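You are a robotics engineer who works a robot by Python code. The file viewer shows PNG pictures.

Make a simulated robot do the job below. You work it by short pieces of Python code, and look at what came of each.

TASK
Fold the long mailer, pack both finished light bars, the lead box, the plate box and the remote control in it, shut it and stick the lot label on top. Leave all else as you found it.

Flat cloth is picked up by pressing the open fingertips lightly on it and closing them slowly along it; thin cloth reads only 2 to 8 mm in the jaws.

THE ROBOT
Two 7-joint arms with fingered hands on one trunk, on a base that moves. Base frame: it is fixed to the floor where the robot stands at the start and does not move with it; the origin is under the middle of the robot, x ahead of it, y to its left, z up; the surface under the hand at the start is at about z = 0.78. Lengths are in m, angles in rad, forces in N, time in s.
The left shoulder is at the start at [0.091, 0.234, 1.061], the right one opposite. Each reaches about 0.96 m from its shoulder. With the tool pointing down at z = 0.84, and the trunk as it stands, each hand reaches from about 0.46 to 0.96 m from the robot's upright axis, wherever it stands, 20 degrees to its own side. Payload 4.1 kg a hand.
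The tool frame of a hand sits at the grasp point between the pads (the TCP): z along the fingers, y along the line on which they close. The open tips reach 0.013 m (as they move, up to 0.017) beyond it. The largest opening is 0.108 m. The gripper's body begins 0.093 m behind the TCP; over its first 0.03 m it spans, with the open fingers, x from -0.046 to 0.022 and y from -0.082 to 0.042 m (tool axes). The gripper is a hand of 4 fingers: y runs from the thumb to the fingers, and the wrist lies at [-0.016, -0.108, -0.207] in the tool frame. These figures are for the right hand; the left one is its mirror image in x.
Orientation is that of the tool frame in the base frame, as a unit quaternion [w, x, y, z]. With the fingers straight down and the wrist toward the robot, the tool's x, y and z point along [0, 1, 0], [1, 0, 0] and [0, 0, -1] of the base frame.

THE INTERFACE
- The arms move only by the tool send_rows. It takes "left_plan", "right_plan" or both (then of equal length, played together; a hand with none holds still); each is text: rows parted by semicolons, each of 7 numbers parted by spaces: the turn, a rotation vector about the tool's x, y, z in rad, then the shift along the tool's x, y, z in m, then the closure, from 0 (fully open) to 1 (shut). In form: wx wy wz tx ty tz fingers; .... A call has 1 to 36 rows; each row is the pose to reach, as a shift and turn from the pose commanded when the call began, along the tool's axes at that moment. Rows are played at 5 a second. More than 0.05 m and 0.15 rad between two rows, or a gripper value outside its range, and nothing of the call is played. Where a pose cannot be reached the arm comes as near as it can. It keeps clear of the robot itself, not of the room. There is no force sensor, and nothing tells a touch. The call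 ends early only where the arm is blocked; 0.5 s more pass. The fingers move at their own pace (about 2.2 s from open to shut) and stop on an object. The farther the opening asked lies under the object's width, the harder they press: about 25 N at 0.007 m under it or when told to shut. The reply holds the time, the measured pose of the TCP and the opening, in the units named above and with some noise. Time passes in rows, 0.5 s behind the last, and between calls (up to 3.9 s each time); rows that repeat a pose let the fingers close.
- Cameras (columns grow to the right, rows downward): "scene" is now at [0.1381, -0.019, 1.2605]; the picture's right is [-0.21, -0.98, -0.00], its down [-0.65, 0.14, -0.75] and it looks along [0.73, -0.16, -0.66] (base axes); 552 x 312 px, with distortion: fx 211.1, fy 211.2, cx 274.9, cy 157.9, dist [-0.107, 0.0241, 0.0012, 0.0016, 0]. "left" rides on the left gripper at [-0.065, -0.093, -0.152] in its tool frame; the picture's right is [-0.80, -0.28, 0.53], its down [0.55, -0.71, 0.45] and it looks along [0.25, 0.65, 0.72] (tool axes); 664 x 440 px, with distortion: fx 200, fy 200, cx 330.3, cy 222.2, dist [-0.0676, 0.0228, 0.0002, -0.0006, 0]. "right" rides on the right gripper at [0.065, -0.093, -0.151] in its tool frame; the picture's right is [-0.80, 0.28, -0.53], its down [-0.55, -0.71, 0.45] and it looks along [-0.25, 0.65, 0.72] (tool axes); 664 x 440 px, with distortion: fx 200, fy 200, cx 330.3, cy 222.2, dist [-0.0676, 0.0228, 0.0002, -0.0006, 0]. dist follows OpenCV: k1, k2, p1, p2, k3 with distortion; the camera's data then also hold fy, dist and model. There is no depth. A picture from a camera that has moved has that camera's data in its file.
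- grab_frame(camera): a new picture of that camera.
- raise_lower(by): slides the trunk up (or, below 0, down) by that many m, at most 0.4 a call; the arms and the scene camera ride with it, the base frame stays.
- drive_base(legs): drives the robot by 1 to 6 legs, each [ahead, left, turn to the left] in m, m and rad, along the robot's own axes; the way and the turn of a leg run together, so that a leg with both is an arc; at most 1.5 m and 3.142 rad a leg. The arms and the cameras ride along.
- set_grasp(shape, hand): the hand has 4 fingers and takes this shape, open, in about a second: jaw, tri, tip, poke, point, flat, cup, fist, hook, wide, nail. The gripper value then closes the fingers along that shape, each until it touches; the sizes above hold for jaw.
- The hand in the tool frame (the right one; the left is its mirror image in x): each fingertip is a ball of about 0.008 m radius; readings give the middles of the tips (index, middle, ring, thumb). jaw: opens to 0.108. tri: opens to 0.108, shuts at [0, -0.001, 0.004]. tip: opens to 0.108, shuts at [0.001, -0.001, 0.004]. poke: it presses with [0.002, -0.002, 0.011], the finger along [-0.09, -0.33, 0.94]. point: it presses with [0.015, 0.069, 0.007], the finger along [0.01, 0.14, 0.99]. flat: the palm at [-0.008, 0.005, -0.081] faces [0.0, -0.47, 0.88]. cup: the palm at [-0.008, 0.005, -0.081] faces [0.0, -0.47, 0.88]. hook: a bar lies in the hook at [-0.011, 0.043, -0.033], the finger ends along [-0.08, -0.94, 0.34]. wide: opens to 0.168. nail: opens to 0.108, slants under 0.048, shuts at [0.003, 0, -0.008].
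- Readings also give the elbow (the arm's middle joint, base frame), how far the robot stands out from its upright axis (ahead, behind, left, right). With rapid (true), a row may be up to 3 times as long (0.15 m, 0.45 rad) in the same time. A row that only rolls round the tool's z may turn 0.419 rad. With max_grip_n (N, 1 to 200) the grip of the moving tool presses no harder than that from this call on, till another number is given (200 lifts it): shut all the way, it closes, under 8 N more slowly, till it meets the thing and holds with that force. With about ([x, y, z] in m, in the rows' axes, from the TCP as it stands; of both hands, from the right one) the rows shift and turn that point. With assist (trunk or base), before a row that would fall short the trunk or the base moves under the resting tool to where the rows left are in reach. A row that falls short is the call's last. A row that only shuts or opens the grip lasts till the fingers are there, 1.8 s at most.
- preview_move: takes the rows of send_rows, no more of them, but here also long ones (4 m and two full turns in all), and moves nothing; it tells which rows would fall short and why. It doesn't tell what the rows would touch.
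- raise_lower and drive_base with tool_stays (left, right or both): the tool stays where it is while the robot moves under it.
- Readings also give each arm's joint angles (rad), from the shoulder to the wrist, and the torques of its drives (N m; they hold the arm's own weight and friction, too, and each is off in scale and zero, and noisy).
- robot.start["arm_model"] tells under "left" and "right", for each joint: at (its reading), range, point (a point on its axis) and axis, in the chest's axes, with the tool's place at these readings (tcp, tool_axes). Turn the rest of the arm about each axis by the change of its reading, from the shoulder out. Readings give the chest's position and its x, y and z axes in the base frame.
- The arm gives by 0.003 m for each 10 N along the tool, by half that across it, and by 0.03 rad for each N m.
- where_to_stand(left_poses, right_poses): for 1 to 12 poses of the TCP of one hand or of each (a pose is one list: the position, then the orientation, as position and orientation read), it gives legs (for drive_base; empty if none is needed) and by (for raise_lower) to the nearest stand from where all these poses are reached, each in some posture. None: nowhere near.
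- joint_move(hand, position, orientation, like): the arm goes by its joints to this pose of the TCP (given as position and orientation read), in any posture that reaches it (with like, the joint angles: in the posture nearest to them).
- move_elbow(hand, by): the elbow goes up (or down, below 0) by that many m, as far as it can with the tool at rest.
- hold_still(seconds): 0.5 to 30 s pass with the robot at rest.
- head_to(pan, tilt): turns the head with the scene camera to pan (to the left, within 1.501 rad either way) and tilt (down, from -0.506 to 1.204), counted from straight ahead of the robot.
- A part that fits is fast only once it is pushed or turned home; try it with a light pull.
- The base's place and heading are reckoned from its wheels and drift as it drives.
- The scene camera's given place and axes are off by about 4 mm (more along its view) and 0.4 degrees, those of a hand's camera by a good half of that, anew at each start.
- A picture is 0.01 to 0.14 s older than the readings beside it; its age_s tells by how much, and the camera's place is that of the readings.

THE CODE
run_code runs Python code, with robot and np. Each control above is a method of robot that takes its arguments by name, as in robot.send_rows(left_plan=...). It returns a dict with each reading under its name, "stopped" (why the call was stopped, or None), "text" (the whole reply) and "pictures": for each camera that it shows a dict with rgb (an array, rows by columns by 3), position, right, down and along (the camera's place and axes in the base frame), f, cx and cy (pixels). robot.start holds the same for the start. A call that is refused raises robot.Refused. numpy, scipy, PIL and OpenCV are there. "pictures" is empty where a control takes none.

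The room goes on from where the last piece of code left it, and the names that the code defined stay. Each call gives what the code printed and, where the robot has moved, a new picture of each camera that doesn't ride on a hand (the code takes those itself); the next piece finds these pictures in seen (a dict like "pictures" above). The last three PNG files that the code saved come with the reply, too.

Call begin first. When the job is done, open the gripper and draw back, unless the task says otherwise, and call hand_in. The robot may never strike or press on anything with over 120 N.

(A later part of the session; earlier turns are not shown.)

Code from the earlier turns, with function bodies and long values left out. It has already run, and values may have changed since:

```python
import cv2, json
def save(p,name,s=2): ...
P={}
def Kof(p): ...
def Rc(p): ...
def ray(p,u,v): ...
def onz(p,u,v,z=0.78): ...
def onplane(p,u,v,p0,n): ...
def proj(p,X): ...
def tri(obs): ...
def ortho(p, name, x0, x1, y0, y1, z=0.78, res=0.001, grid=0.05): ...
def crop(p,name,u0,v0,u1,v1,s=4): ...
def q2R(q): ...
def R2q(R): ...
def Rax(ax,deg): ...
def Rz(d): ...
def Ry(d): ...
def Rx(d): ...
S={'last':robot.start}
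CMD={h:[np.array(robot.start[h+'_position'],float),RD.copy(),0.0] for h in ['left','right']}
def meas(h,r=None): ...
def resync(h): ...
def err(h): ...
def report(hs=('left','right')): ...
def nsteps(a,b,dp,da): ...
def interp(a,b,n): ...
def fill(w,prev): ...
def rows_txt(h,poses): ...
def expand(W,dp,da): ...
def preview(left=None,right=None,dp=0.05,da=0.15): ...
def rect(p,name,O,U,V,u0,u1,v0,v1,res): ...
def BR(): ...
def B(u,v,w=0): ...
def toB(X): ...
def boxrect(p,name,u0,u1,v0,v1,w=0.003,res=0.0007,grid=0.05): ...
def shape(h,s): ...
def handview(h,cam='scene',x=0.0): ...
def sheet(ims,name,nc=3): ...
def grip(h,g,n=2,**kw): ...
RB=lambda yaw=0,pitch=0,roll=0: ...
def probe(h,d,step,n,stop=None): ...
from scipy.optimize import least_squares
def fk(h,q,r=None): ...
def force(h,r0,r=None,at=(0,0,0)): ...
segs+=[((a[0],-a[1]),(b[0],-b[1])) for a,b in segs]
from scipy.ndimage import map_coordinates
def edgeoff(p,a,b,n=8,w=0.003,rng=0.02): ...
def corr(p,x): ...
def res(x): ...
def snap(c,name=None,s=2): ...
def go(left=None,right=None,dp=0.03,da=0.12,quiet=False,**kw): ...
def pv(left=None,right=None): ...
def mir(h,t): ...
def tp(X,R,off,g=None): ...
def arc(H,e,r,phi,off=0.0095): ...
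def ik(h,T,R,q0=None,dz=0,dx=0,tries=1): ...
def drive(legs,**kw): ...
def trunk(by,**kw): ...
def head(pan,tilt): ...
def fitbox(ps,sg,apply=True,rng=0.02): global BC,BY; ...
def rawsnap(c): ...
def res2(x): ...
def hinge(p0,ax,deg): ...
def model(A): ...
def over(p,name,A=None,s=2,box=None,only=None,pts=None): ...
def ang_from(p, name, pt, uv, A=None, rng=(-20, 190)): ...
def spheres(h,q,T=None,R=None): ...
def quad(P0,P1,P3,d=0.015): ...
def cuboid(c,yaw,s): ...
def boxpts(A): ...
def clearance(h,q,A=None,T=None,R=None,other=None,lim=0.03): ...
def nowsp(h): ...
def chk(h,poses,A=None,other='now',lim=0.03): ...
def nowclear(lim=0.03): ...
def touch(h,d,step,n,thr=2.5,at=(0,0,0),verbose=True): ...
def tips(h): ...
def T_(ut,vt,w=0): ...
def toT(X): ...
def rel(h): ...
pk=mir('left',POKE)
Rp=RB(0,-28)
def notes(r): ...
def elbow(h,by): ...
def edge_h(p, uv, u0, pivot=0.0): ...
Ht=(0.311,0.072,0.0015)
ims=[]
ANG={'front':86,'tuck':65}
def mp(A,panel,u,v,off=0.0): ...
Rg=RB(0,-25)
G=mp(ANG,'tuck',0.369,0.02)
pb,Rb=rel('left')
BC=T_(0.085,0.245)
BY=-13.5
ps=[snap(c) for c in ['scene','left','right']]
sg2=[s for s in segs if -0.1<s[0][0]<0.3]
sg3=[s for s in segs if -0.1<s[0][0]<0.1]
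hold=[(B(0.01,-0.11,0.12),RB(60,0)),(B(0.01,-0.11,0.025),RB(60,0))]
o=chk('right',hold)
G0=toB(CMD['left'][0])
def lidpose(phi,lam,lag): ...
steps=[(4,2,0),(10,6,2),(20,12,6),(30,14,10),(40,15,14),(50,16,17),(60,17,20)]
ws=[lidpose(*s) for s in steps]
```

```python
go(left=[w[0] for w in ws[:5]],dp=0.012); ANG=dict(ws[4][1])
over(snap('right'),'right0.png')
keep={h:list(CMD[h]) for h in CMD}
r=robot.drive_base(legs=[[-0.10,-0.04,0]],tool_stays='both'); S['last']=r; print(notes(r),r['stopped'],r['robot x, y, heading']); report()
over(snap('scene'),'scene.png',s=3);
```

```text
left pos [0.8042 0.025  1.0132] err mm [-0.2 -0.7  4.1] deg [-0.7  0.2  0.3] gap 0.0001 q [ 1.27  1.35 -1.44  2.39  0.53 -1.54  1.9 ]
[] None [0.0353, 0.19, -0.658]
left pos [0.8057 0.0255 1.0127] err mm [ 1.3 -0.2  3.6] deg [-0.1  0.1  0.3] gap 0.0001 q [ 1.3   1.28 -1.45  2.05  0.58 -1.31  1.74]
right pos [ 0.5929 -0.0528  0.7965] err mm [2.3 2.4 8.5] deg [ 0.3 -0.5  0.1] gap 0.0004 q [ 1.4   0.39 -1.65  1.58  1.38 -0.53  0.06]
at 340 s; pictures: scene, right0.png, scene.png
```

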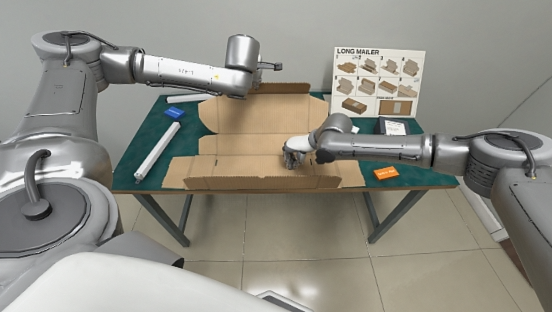

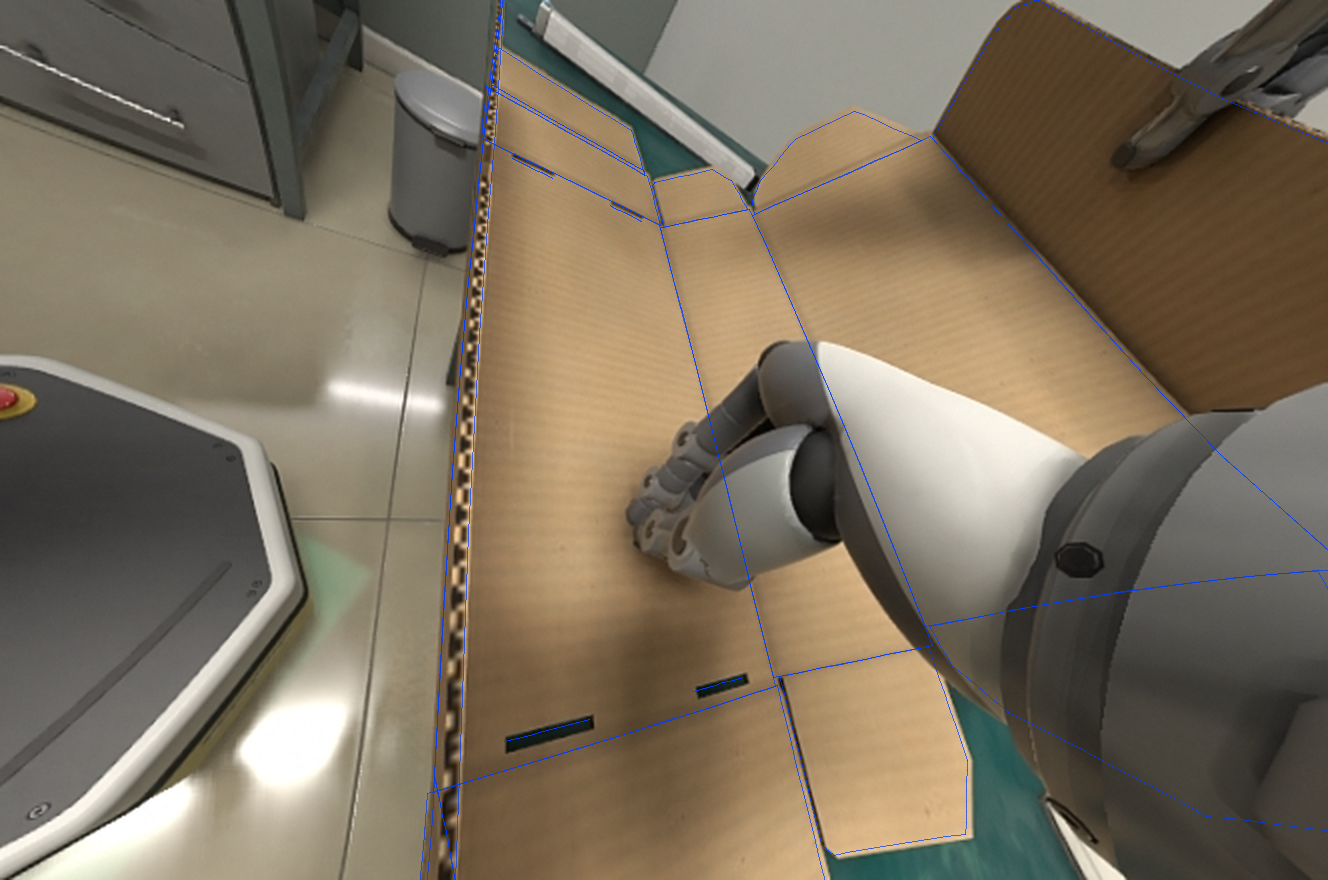

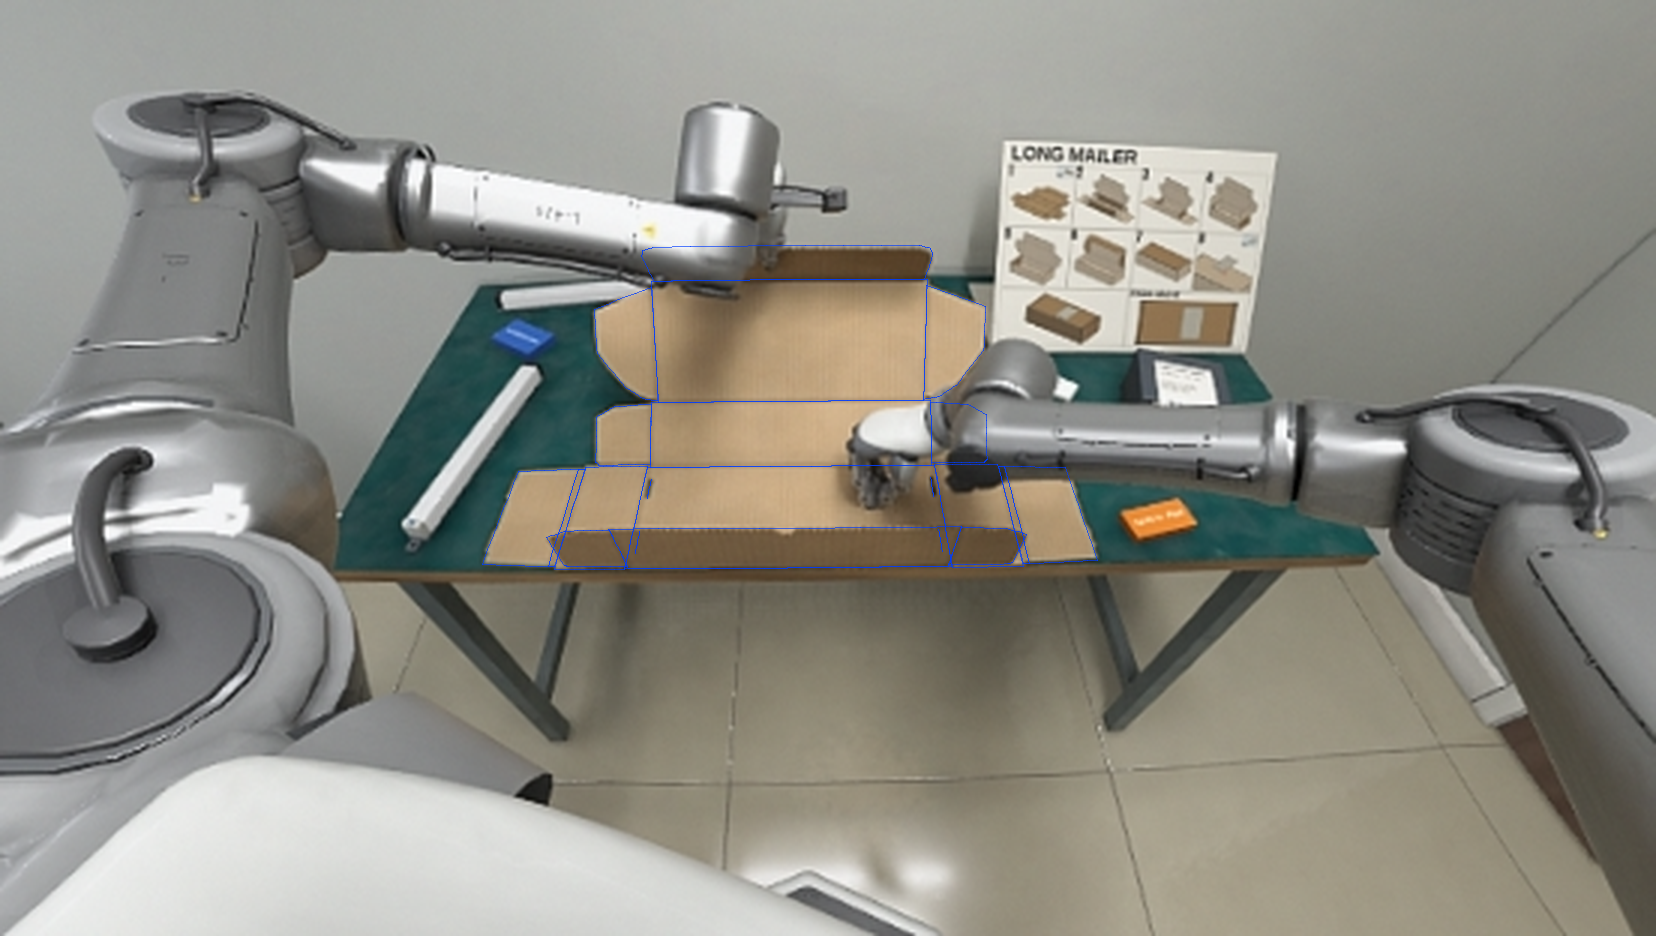

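```python
ws=[lidpose(*s) for s in [(50,16,17),(60,17,20),(66,18,22)]]
chk('left',[w[0] for w in ws],A=[w[1] for w in ws]); print(clearance('right',S['last']['right_joint angles'],ws[-1][1],*meas('right')))
go(left=[w[0] for w in ws],dp=0.012); ANG=dict(ws[-1][1])
over(snap('right'),'right0.png')
ws=[lidpose(*s) for s in [(56,11,14),(47,5,6),(39,-1,0)]]
go(left=[w[0] for w in ws],dp=0.012); ANG=dict(ws[-1][1])
grip('left',0.3)
go(left=[(CMD['left'][0]-CMD['left'][1][:,2]*0.06,)],dp=0.015)
over(snap('right'),'right.png'); over(snap('scene'),'scene.png',s=3);
```

```text
0 ikerr 0.0 margin 0.29 [ 1.1  1.3 -1.3  2.2  0.4 -1.5  1.8] {}
1 ikerr 0.0 margin 0.16 [ 0.9  1.2 -1.1  2.4  0.1 -1.7  1.7] {}
2 ikerr 0.0 margin 0.14 [ 0.5  0.8 -0.7  2.4 -0.3 -1.8  1.2] {}
{}
left pos [0.6877 0.0541 1.0422] err mm [ 1.3 -0.8  4.4] deg [-0.4 -0.2  0.7] gap 0.0001 q [ 1.18  1.27 -1.53  2.48  0.04 -1.81  1.97]
left pos [0.8546 0.0145 0.9856] err mm [2.4 0.6 2.1] deg [-0.1  0.3  0.3] gap 0.0001 q [ 1.29  1.22 -1.45  1.84  0.64 -1.18  1.64]
left pos [0.8409 0.0171 1.0439] err mm [ 1.8 -0.1  1.9] deg [0.1 0.1 0.5] gap 0.0788 q [ 1.39  1.27 -1.43  1.91  0.74 -1.26  1.6 ]
at 351 s; pictures: scene, right0.png, right.png, scene.png
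```

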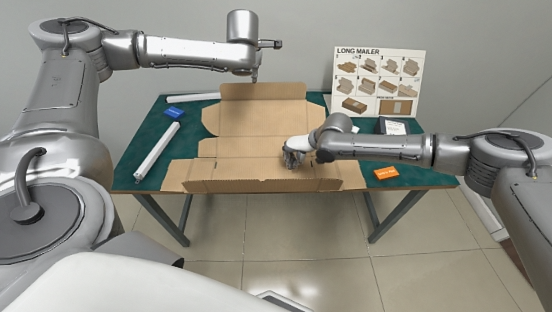

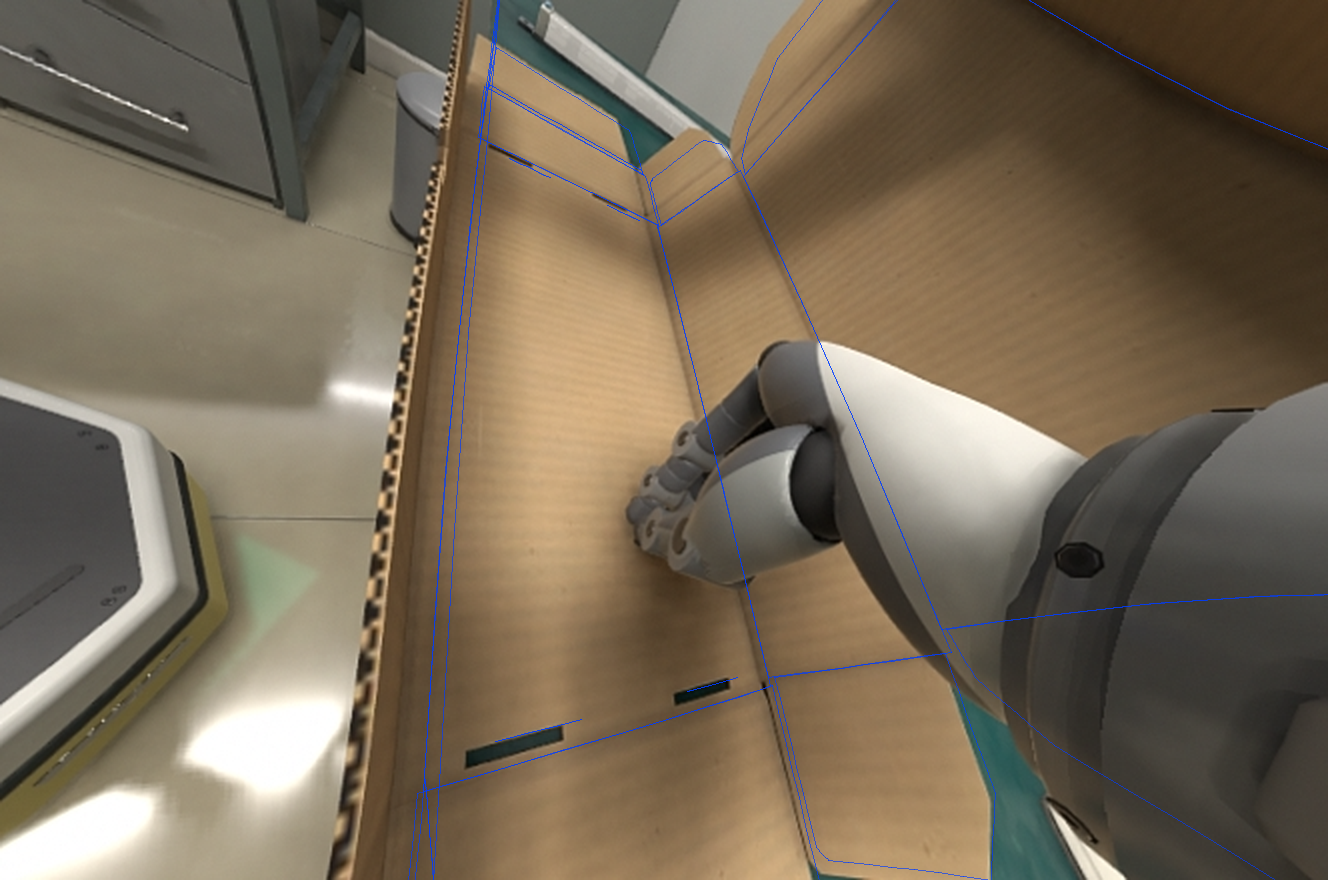

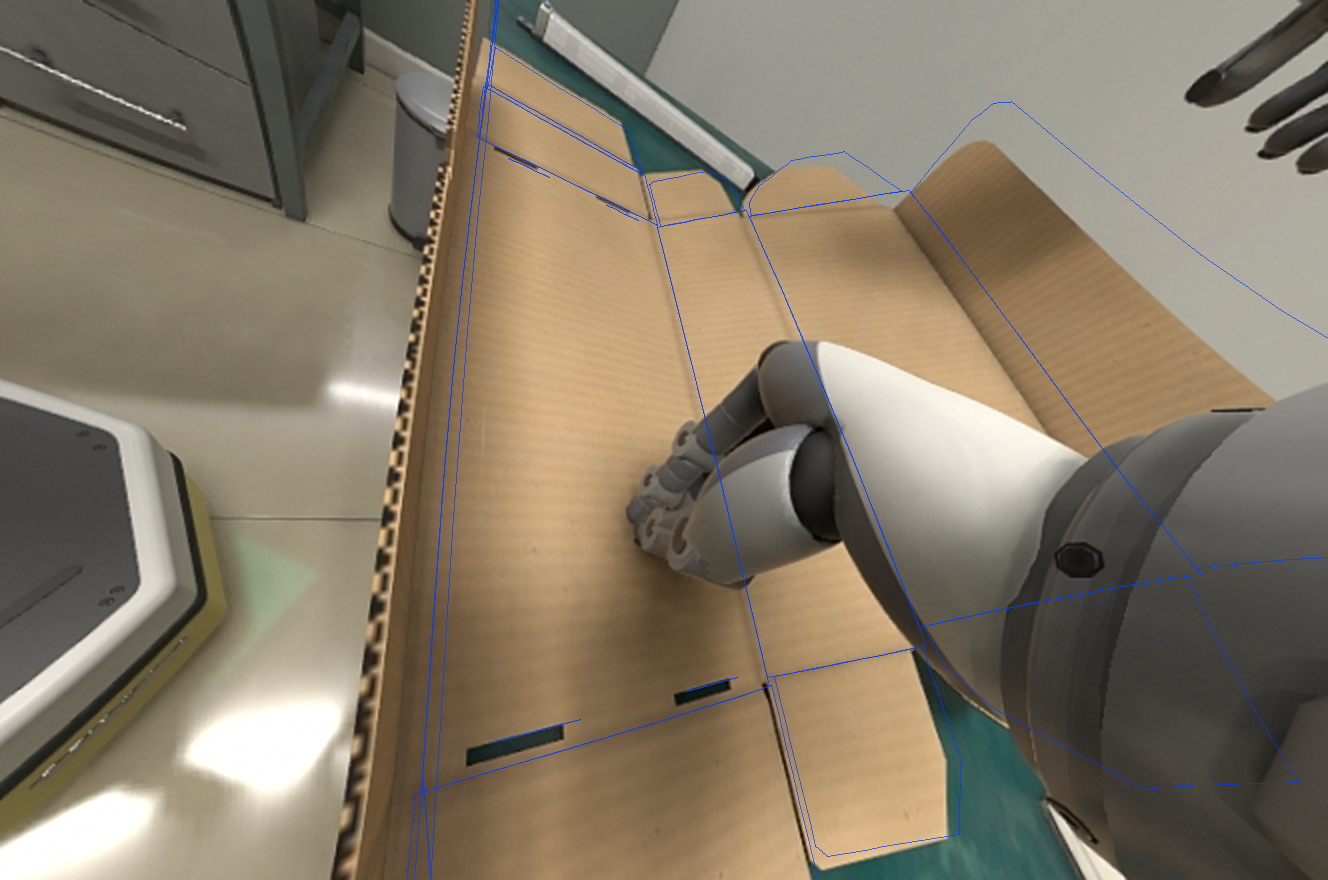

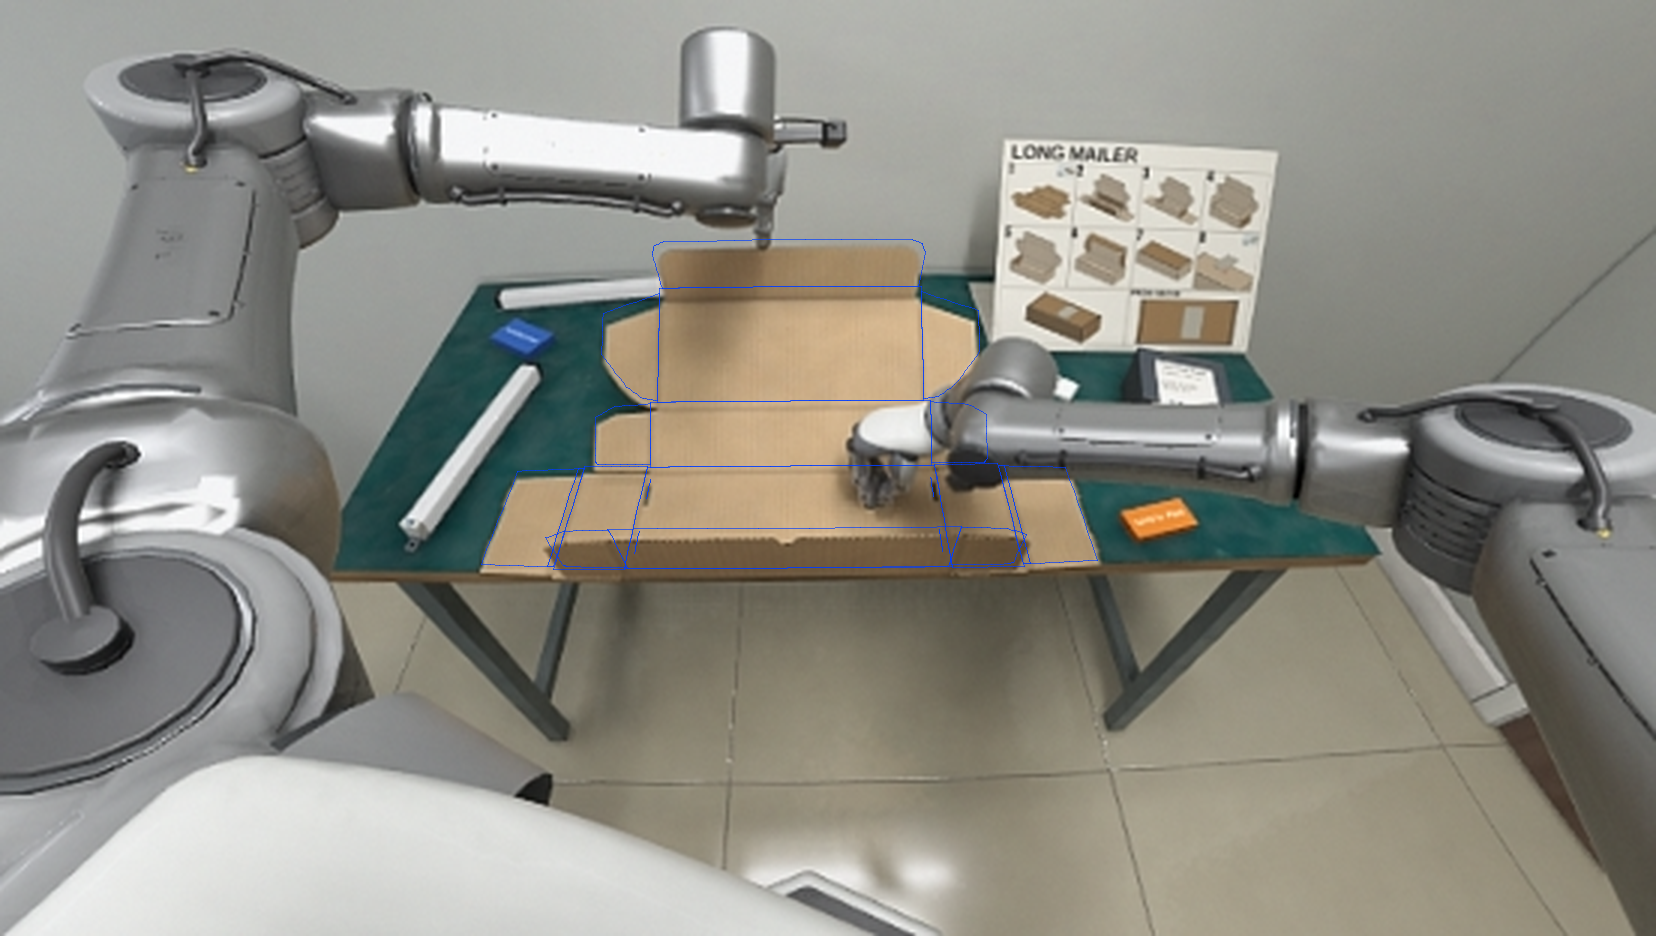

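```python
def cardness(p):
    f=cv2.GaussianBlur(p['rgb'].astype(np.float32),(0,0),0.6); return (f[:,:,0]-f[:,:,2])/(f.sum(2)+20)
def armmask(p):
    m=np.zeros(p['rgb'].shape[:2],np.uint8)
    for h in ('left','right'):
        T,R=meas(h); sp=[(c,r) for c,r,n in nowsp(h)]
        for k,t in enumerate(S['last'][h+'_fingertips']):
            base=mir(h,[(0.012,0.04,-0.086),(-0.012,0.045,-0.086),(-0.036,0.04,-0.086),(0.005,-0.035,-0.09)][k])
            sp+=[(T+R@(base+(np.array(t)-base)*s),0.012+0.012*np.sin(np.pi*s)) for s in np.linspace(0,1,7)]
        for c,r in sp:
            z=(c-p['position'])@p['along']; uv=proj(p,c)[0]
            if z>0.05 and np.isfinite(uv).all() and np.abs(uv).max()<3000: cv2.circle(m,(int(uv[0]),int(uv[1])),int(205*r/z+2),1,-1)
    return m
def densify(Pn,d=0.012):
    out=[]
    for i in range(len(Pn)):
        a,b=Pn[i],Pn[(i+1)%len(Pn)]; n=max(1,int(np.linalg.norm(b-a)/d)); out+=[(i,(k+0.5)/n) for k in range(n)]
    return out
def track(ps,free,pose=True,rng=(10,5,3),apply=True,masks=None):
    global BC,BY,ANG
    A0=dict(ANG); C0=BC.copy(); Y0=BY; x=np.zeros(3+len(free))
    def state(x):
        A=dict(A0)
        for k,n in enumerate(free): A[n]=A0.get(n,0)+x[3+k]
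        C=C0+(Rz(Y0)@[x[0]/1000,x[1]/1000,0] if pose else 0); R=Rz(Y0+(x[2] if pose else 0))
        return A,C,R,{n:C+Pn@R.T for n,(M,Pn) in model(A).items() if not n.startswith('slot')}
    cs=[cardness(p) for p in ps]; ms=[p.get('mask') if p.get('mask') is not None else armmask(p) for p in ps]
    for rg in rng:
        W=state(x)[3]; ob=[]
        for ip,p in enumerate(ps):
            H_,W_=cs[ip].shape; sil=np.zeros((H_,W_),np.uint8); sc=1.0 if W_<600 else 1.6
            for n,Pn in W.items():
                Q=np.vstack([np.linspace(Pn[i],Pn[(i+1)%len(Pn)],8) for i in range(len(Pn))]); uv=proj(p,Q); uv=uv[np.isfinite(uv).all(1)]
                if len(uv)>2: cv2.fillPoly(sil,[np.clip(uv,-3000,3000).round().astype(np.int32)],1)
            for n,Pn in W.items():
                for i,s in densify(Pn):
                    a,b=Pn[i],Pn[(i+1)%len(Pn)]; uv=proj(p,[a+(b-a)*s,a+(b-a)*(s+0.01)])
                    if not np.isfinite(uv).all() or uv[0,0]<8 or uv[0,1]<8 or uv[0,0]>W_-9 or uv[0,1]>H_-9: continue
                    t=uv[1]-uv[0]; 
                    if np.linalg.norm(t)<1e-6: continue
                    t/=np.linalg.norm(t); nn=np.array([t[1],-t[0]]); g=lambda im,q:im[int(np.clip(round(q[1]),0,H_-1)),int(np.clip(round(q[0]),0,W_-1))]
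                    s1,s2=g(sil,uv[0]+3*nn),g(sil,uv[0]-3*nn)
                    if s1==s2: continue
                    if s1: nn=-nn
                    if g(ms[ip],uv[0]) or g(ms[ip],uv[0]+4*nn): continue
                    ds=np.arange(-rg*sc-2,rg*sc+2.01,0.25); v=map_coordinates(cs[ip],(uv[0]+ds[:,None]*nn)[:,::-1].T,order=1,mode='nearest')
                    dv=v[:-12]-v[12:]; k=dv.argmax()
                    if dv[k]<0.05 or v[k]<0.10 or v[k+12]>0.11 or k in (0,len(dv)-1): continue
                    ob.append((ip,n,i,s,uv[0]+ds[k+6]*nn,nn))
        def f(x):
            W=state(x)[3]; out=[]
            for ip,p in enumerate(ps):
                o=[z for z in ob if z[0]==ip]
                if not o: continue
                uv=proj(p,[W[n][i]+(W[n][(i+1)%len(W[n])]-W[n][i])*s for _,n,i,s,_,_ in o])
                out+=list(np.nan_to_num(((uv-np.array([z[4] for z in o]))*np.array([z[5] for z in o])).sum(1)+0.7))
            return np.r_[out,x[:2]/15,x[2]/3,x[3:]/12]
        o=least_squares(f,x,loss='soft_l1',diff_step=None,x_scale=1.0); x=o.x
    A,C,R,_=state(x)
    print('track n',len(ob),'mad %.2f'%np.median(np.abs(o.fun[:len(ob)])),'d',np.round(x[:3],1),{n:round(float(A[n]),1) for n in free})
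    if apply: ANG=A; BC=C; BY=Y0+(x[2] if pose else 0)
def look(free,cams=('scene','left','right'),show=True,**kw):
    ps=[snap(c) for c in cams]
    if free is not None: track(ps,free,**kw)
    if show:
        for c,p in zip(cams,ps): over(p,c+'.png',s=3 if c=='scene' else 2)
    return ps
ANG.update(back=36,lid=-3); BC=B(-0.009,0)
look(['front','back','lid','tuck']); print(toT(BC),BY)
```

```text
track n 207 mad 0.46 d [-5.6  0.1  0.1] {'front': 87.9, 'back': 34.2, 'lid': -3.2, 'tuck': 58.0}
[0.0638 0.2479 0.    ] -13.785859304751916
at 351 s; pictures: scene.png, left.png, right.png
```

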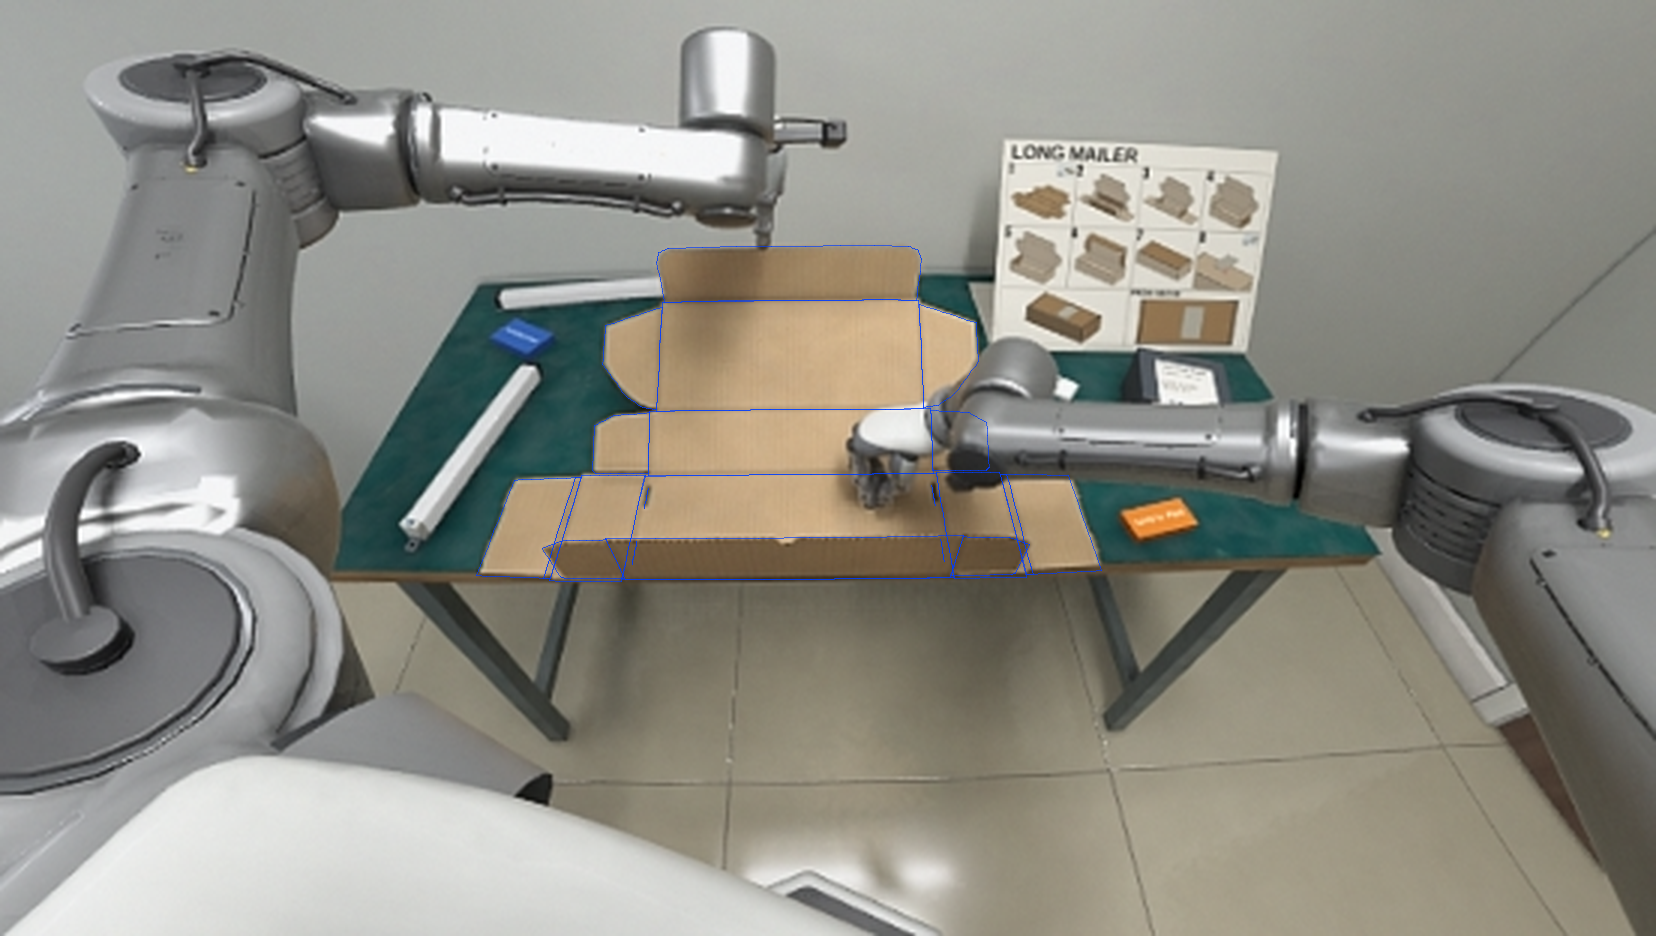

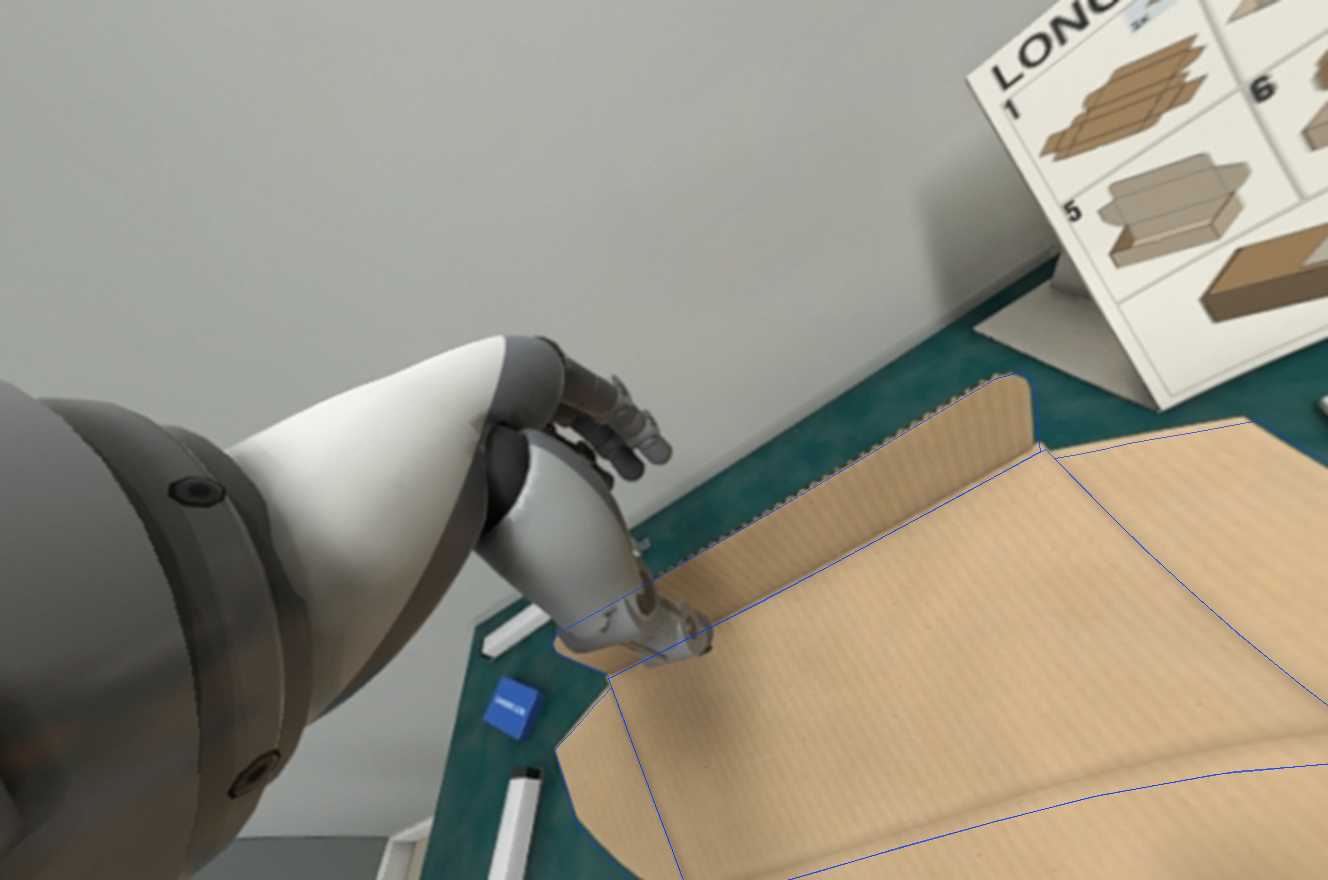

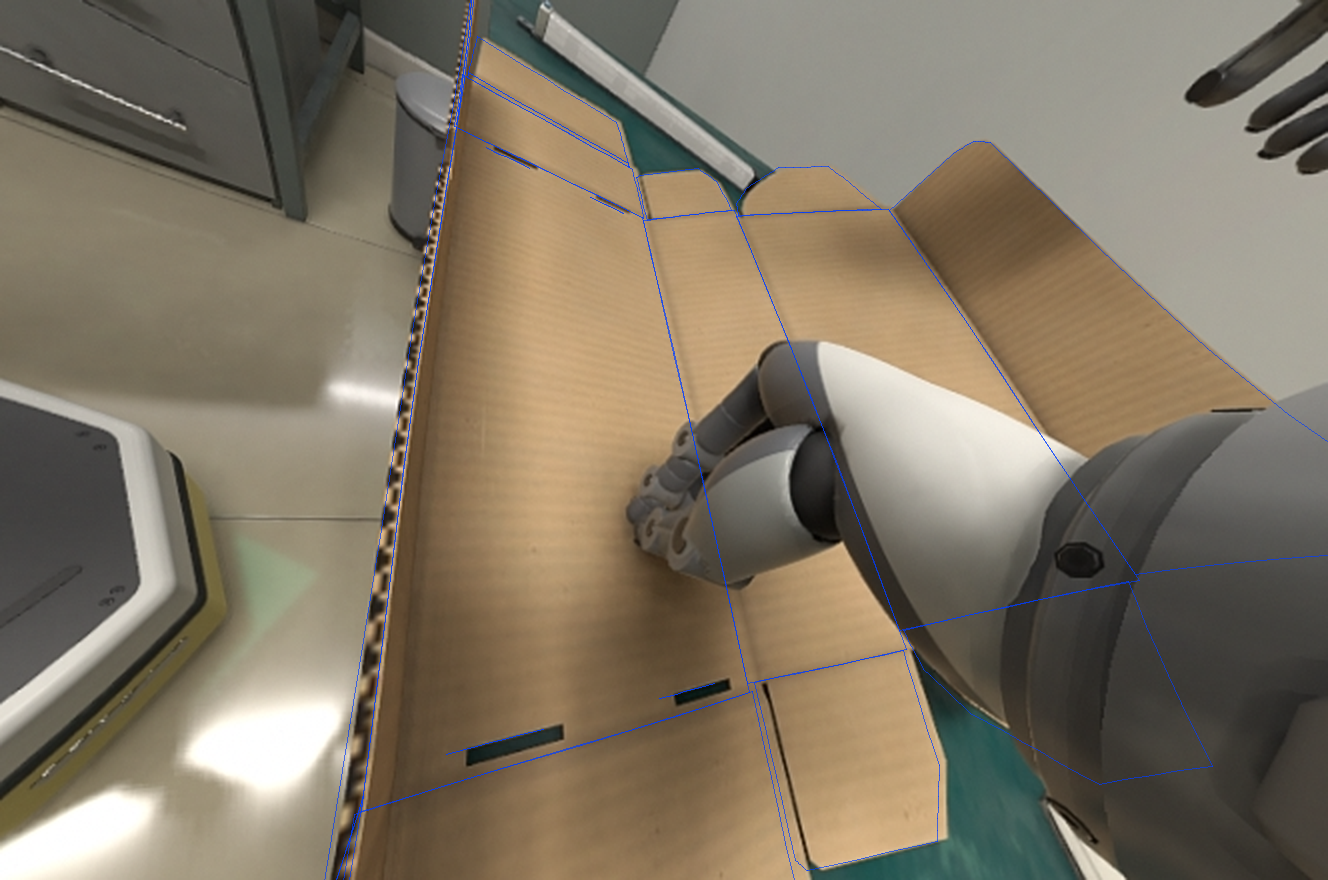

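```python
BC=B(0.003,0)
go(right=[(CMD['right'][0]+[0,0,0.03],),(B(0.0,-0.14,0.12),RB(60,0)),(B(0.0,-0.32,0.12),RB(70,0))],left=[(),(B(0.17,0.0,0.29),RB(0,-15),0.0),()],quiet=True)
drive([[0.045,0.02,0]])
look(['front','back','lid','tuck'],show=False); print(toT(BC),BY)
hold=[(B(0.03,-0.32,0.06),RB(80,0)),(B(0.03,-0.32,0.025),RB(80,0))]
o=chk('right',hold,A=dict(ANG,back=130,lid=25))
JM=mir('left',[-0.0103,0.0619,0.004])
def pull(phi,lam,v=-0.04,pt=-30,extra=0.0):
    A=dict(ANG,back=phi,lid=lam); c=mp(A,'lid',0.311,v); f=np.radians(max(80,phi+lam))
    off=-0.018*np.array([np.cos(f),0,np.sin(f)])+(0.0095+extra)*np.array([np.sin(f),0,-np.cos(f)])
    return tp(c+BR()@off,RB(0,pt),JM,0.0),A
ws=[pull(34,-3,extra=0.015),pull(40,3),pull(50,10),pull(60,15),pull(75,18),pull(90,20),pull(105,21),pull(118,23),pull(130,25)]
chk('left',[w[0] for w in ws],A=[w[1] for w in ws],other=o)
go(right=hold); go(right=[(B(0.03,-0.32,0.005),)],dp=0.005); nowclear()
pv(left=[(ws[0][0][0]+[0,0,0.11],ws[0][0][1])]+[w[0] for w in ws])
```

```text
[] None [0.0847, 0.1746, -0.659]
track n 145 mad 0.50 d [-0.5  1.1  0.5] {'front': 113.4, 'back': 3.4, 'lid': -4.7, 'tuck': 54.2}
[0.0663 0.2489 0.    ] -13.269592785236126
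0 ikerr 0.0 margin 0.84 [ 1.1  0.7 -1.1  1.5  1.8 -1.2 -0.9] {}
1 ikerr 0.0 margin 0.83 [ 1.   0.6 -1.   1.5  1.7 -1.2 -1. ] {}
0 ikerr 0.0 margin 0.69 [ 1.4  0.9 -1.5  1.4  1.6 -1.3  1.2] {'tuck': ('palm', 12)}
1 ikerr 0.0 margin 0.68 [ 1.5  1.  -1.5  1.6  1.6 -1.3  1.3] {'tuck': ('palm', 16)}
2 ikerr 0.0 margin 0.66 [ 1.6  1.1 -1.5  1.8  1.6 -1.3  1.4] {'tuck': ('thumb', 20)}
3 ikerr 0.0 margin 0.55 [ 1.7  1.2 -1.6  2.   1.7 -1.4  1.5] {}
4 ikerr 0.0 margin 0.35 [ 1.7  1.2 -1.6  2.2  1.7 -1.4  1.7] {}
5 ikerr 0.0 margin 0.17 [ 1.8  1.2 -1.6  2.3  1.7 -1.3  1.9] {}
6 ikerr 0.0 margin 0.01 [ 1.8  1.2 -1.6  2.5  1.6 -1.3  2.1] {}
7 ikerr 2.0 margin 0.00 [ 2.5  0.7 -2.6  2.5  1.8 -0.4  2.1] {}
8 ikerr 4.0 margin 0.00 [ 2.5  0.5 -2.6  2.5  1.6 -0.3  2.3] {}
right pos [ 0.5509 -0.2595  0.8042] err mm [-0.7  0.8 -0.8] deg [ 0.1 -0.  -0. ] gap 0.0004 q [ 1.23  0.71 -1.34  1.5   1.95 -0.96 -1.02]
right pos [ 0.5505 -0.259   0.7955] err mm [-1.1  1.3 10.5] deg [ 0.4 -0.3 -0. ] gap 0.0004 q [ 1.21  0.69 -1.33  1.47  1.95 -0.96 -1.04]
left {}
right {}
10 rows: ['left hand would fall short: row 9, 10 (row 9: joint 4 at its end (1 is at the shoulder); short by 0.043 m and 0.0 rad; another posture of the arm reaches the last pose; with assist the robot looks for a place from which the rows are in reach)']
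at 359 s; pictures: scene
```

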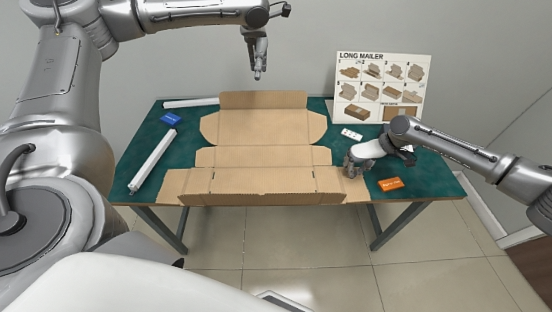

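```python
ANG.update(front=86,back=34,lid=-3,tuck=58)
look(['front','back','lid','tuck'],show=False); print(toT(BC),BY)
ws=[pull(ANG['back'],ANG['lid'],extra=0.018),pull(40,3),pull(50,10),pull(60,15),pull(75,18),pull(95,20)]
go(left=[(ws[0][0][0]+[0,0,0.11],ws[0][0][1]),ws[0][0]],dp=0.02)
over(snap('left'),'left0.png')
go(left=[w[0] for w in ws[1:4]],dp=0.012); ANG=dict(ws[3][1]); over(snap('right'),'right0.png')
go(left=[w[0] for w in ws[4:]],dp=0.012); ANG=dict(ws[-1][1])
look(['back','lid','tuck'],show=False); over(P['right'],'right.png');
```

```text
track n 271 mad 0.72 d [ 1.2 -2.7 -0.4] {'front': 83.1, 'back': 30.3, 'lid': -3.9, 'tuck': 61.4}
[0.0675 0.2462 0.    ] -13.663940062105096
left pos [ 0.8351 -0.0536  0.9028] err mm [1.6 0.6 0.3] deg [-0.1 -0.1  0.3] gap 0.105 q [ 1.38  0.89 -1.42  1.32  1.52 -1.32  1.15]
left pos [ 0.6949 -0.0204  1.0127] err mm [ 1.6 -0.2 -2. ] deg [-0.1 -0.2  0.3] gap 0.1037 q [ 1.51  1.14 -1.34  1.95  1.6  -1.48  1.55]
left pos [0.5548 0.0121 1.0232] err mm [-0.6 -1.3 -0.5] deg [ 0.  -0.2  0.3] gap 0.1033 q [ 1.56  1.2  -1.3   2.39  1.66 -1.5   1.94]
track n 317 mad 0.81 d [ 1.   0.4 -0. ] {'back': 103.4, 'lid': 9.1, 'tuck': 60.8}
at 371 s; pictures: scene, left0.png, right0.png, right.png
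```

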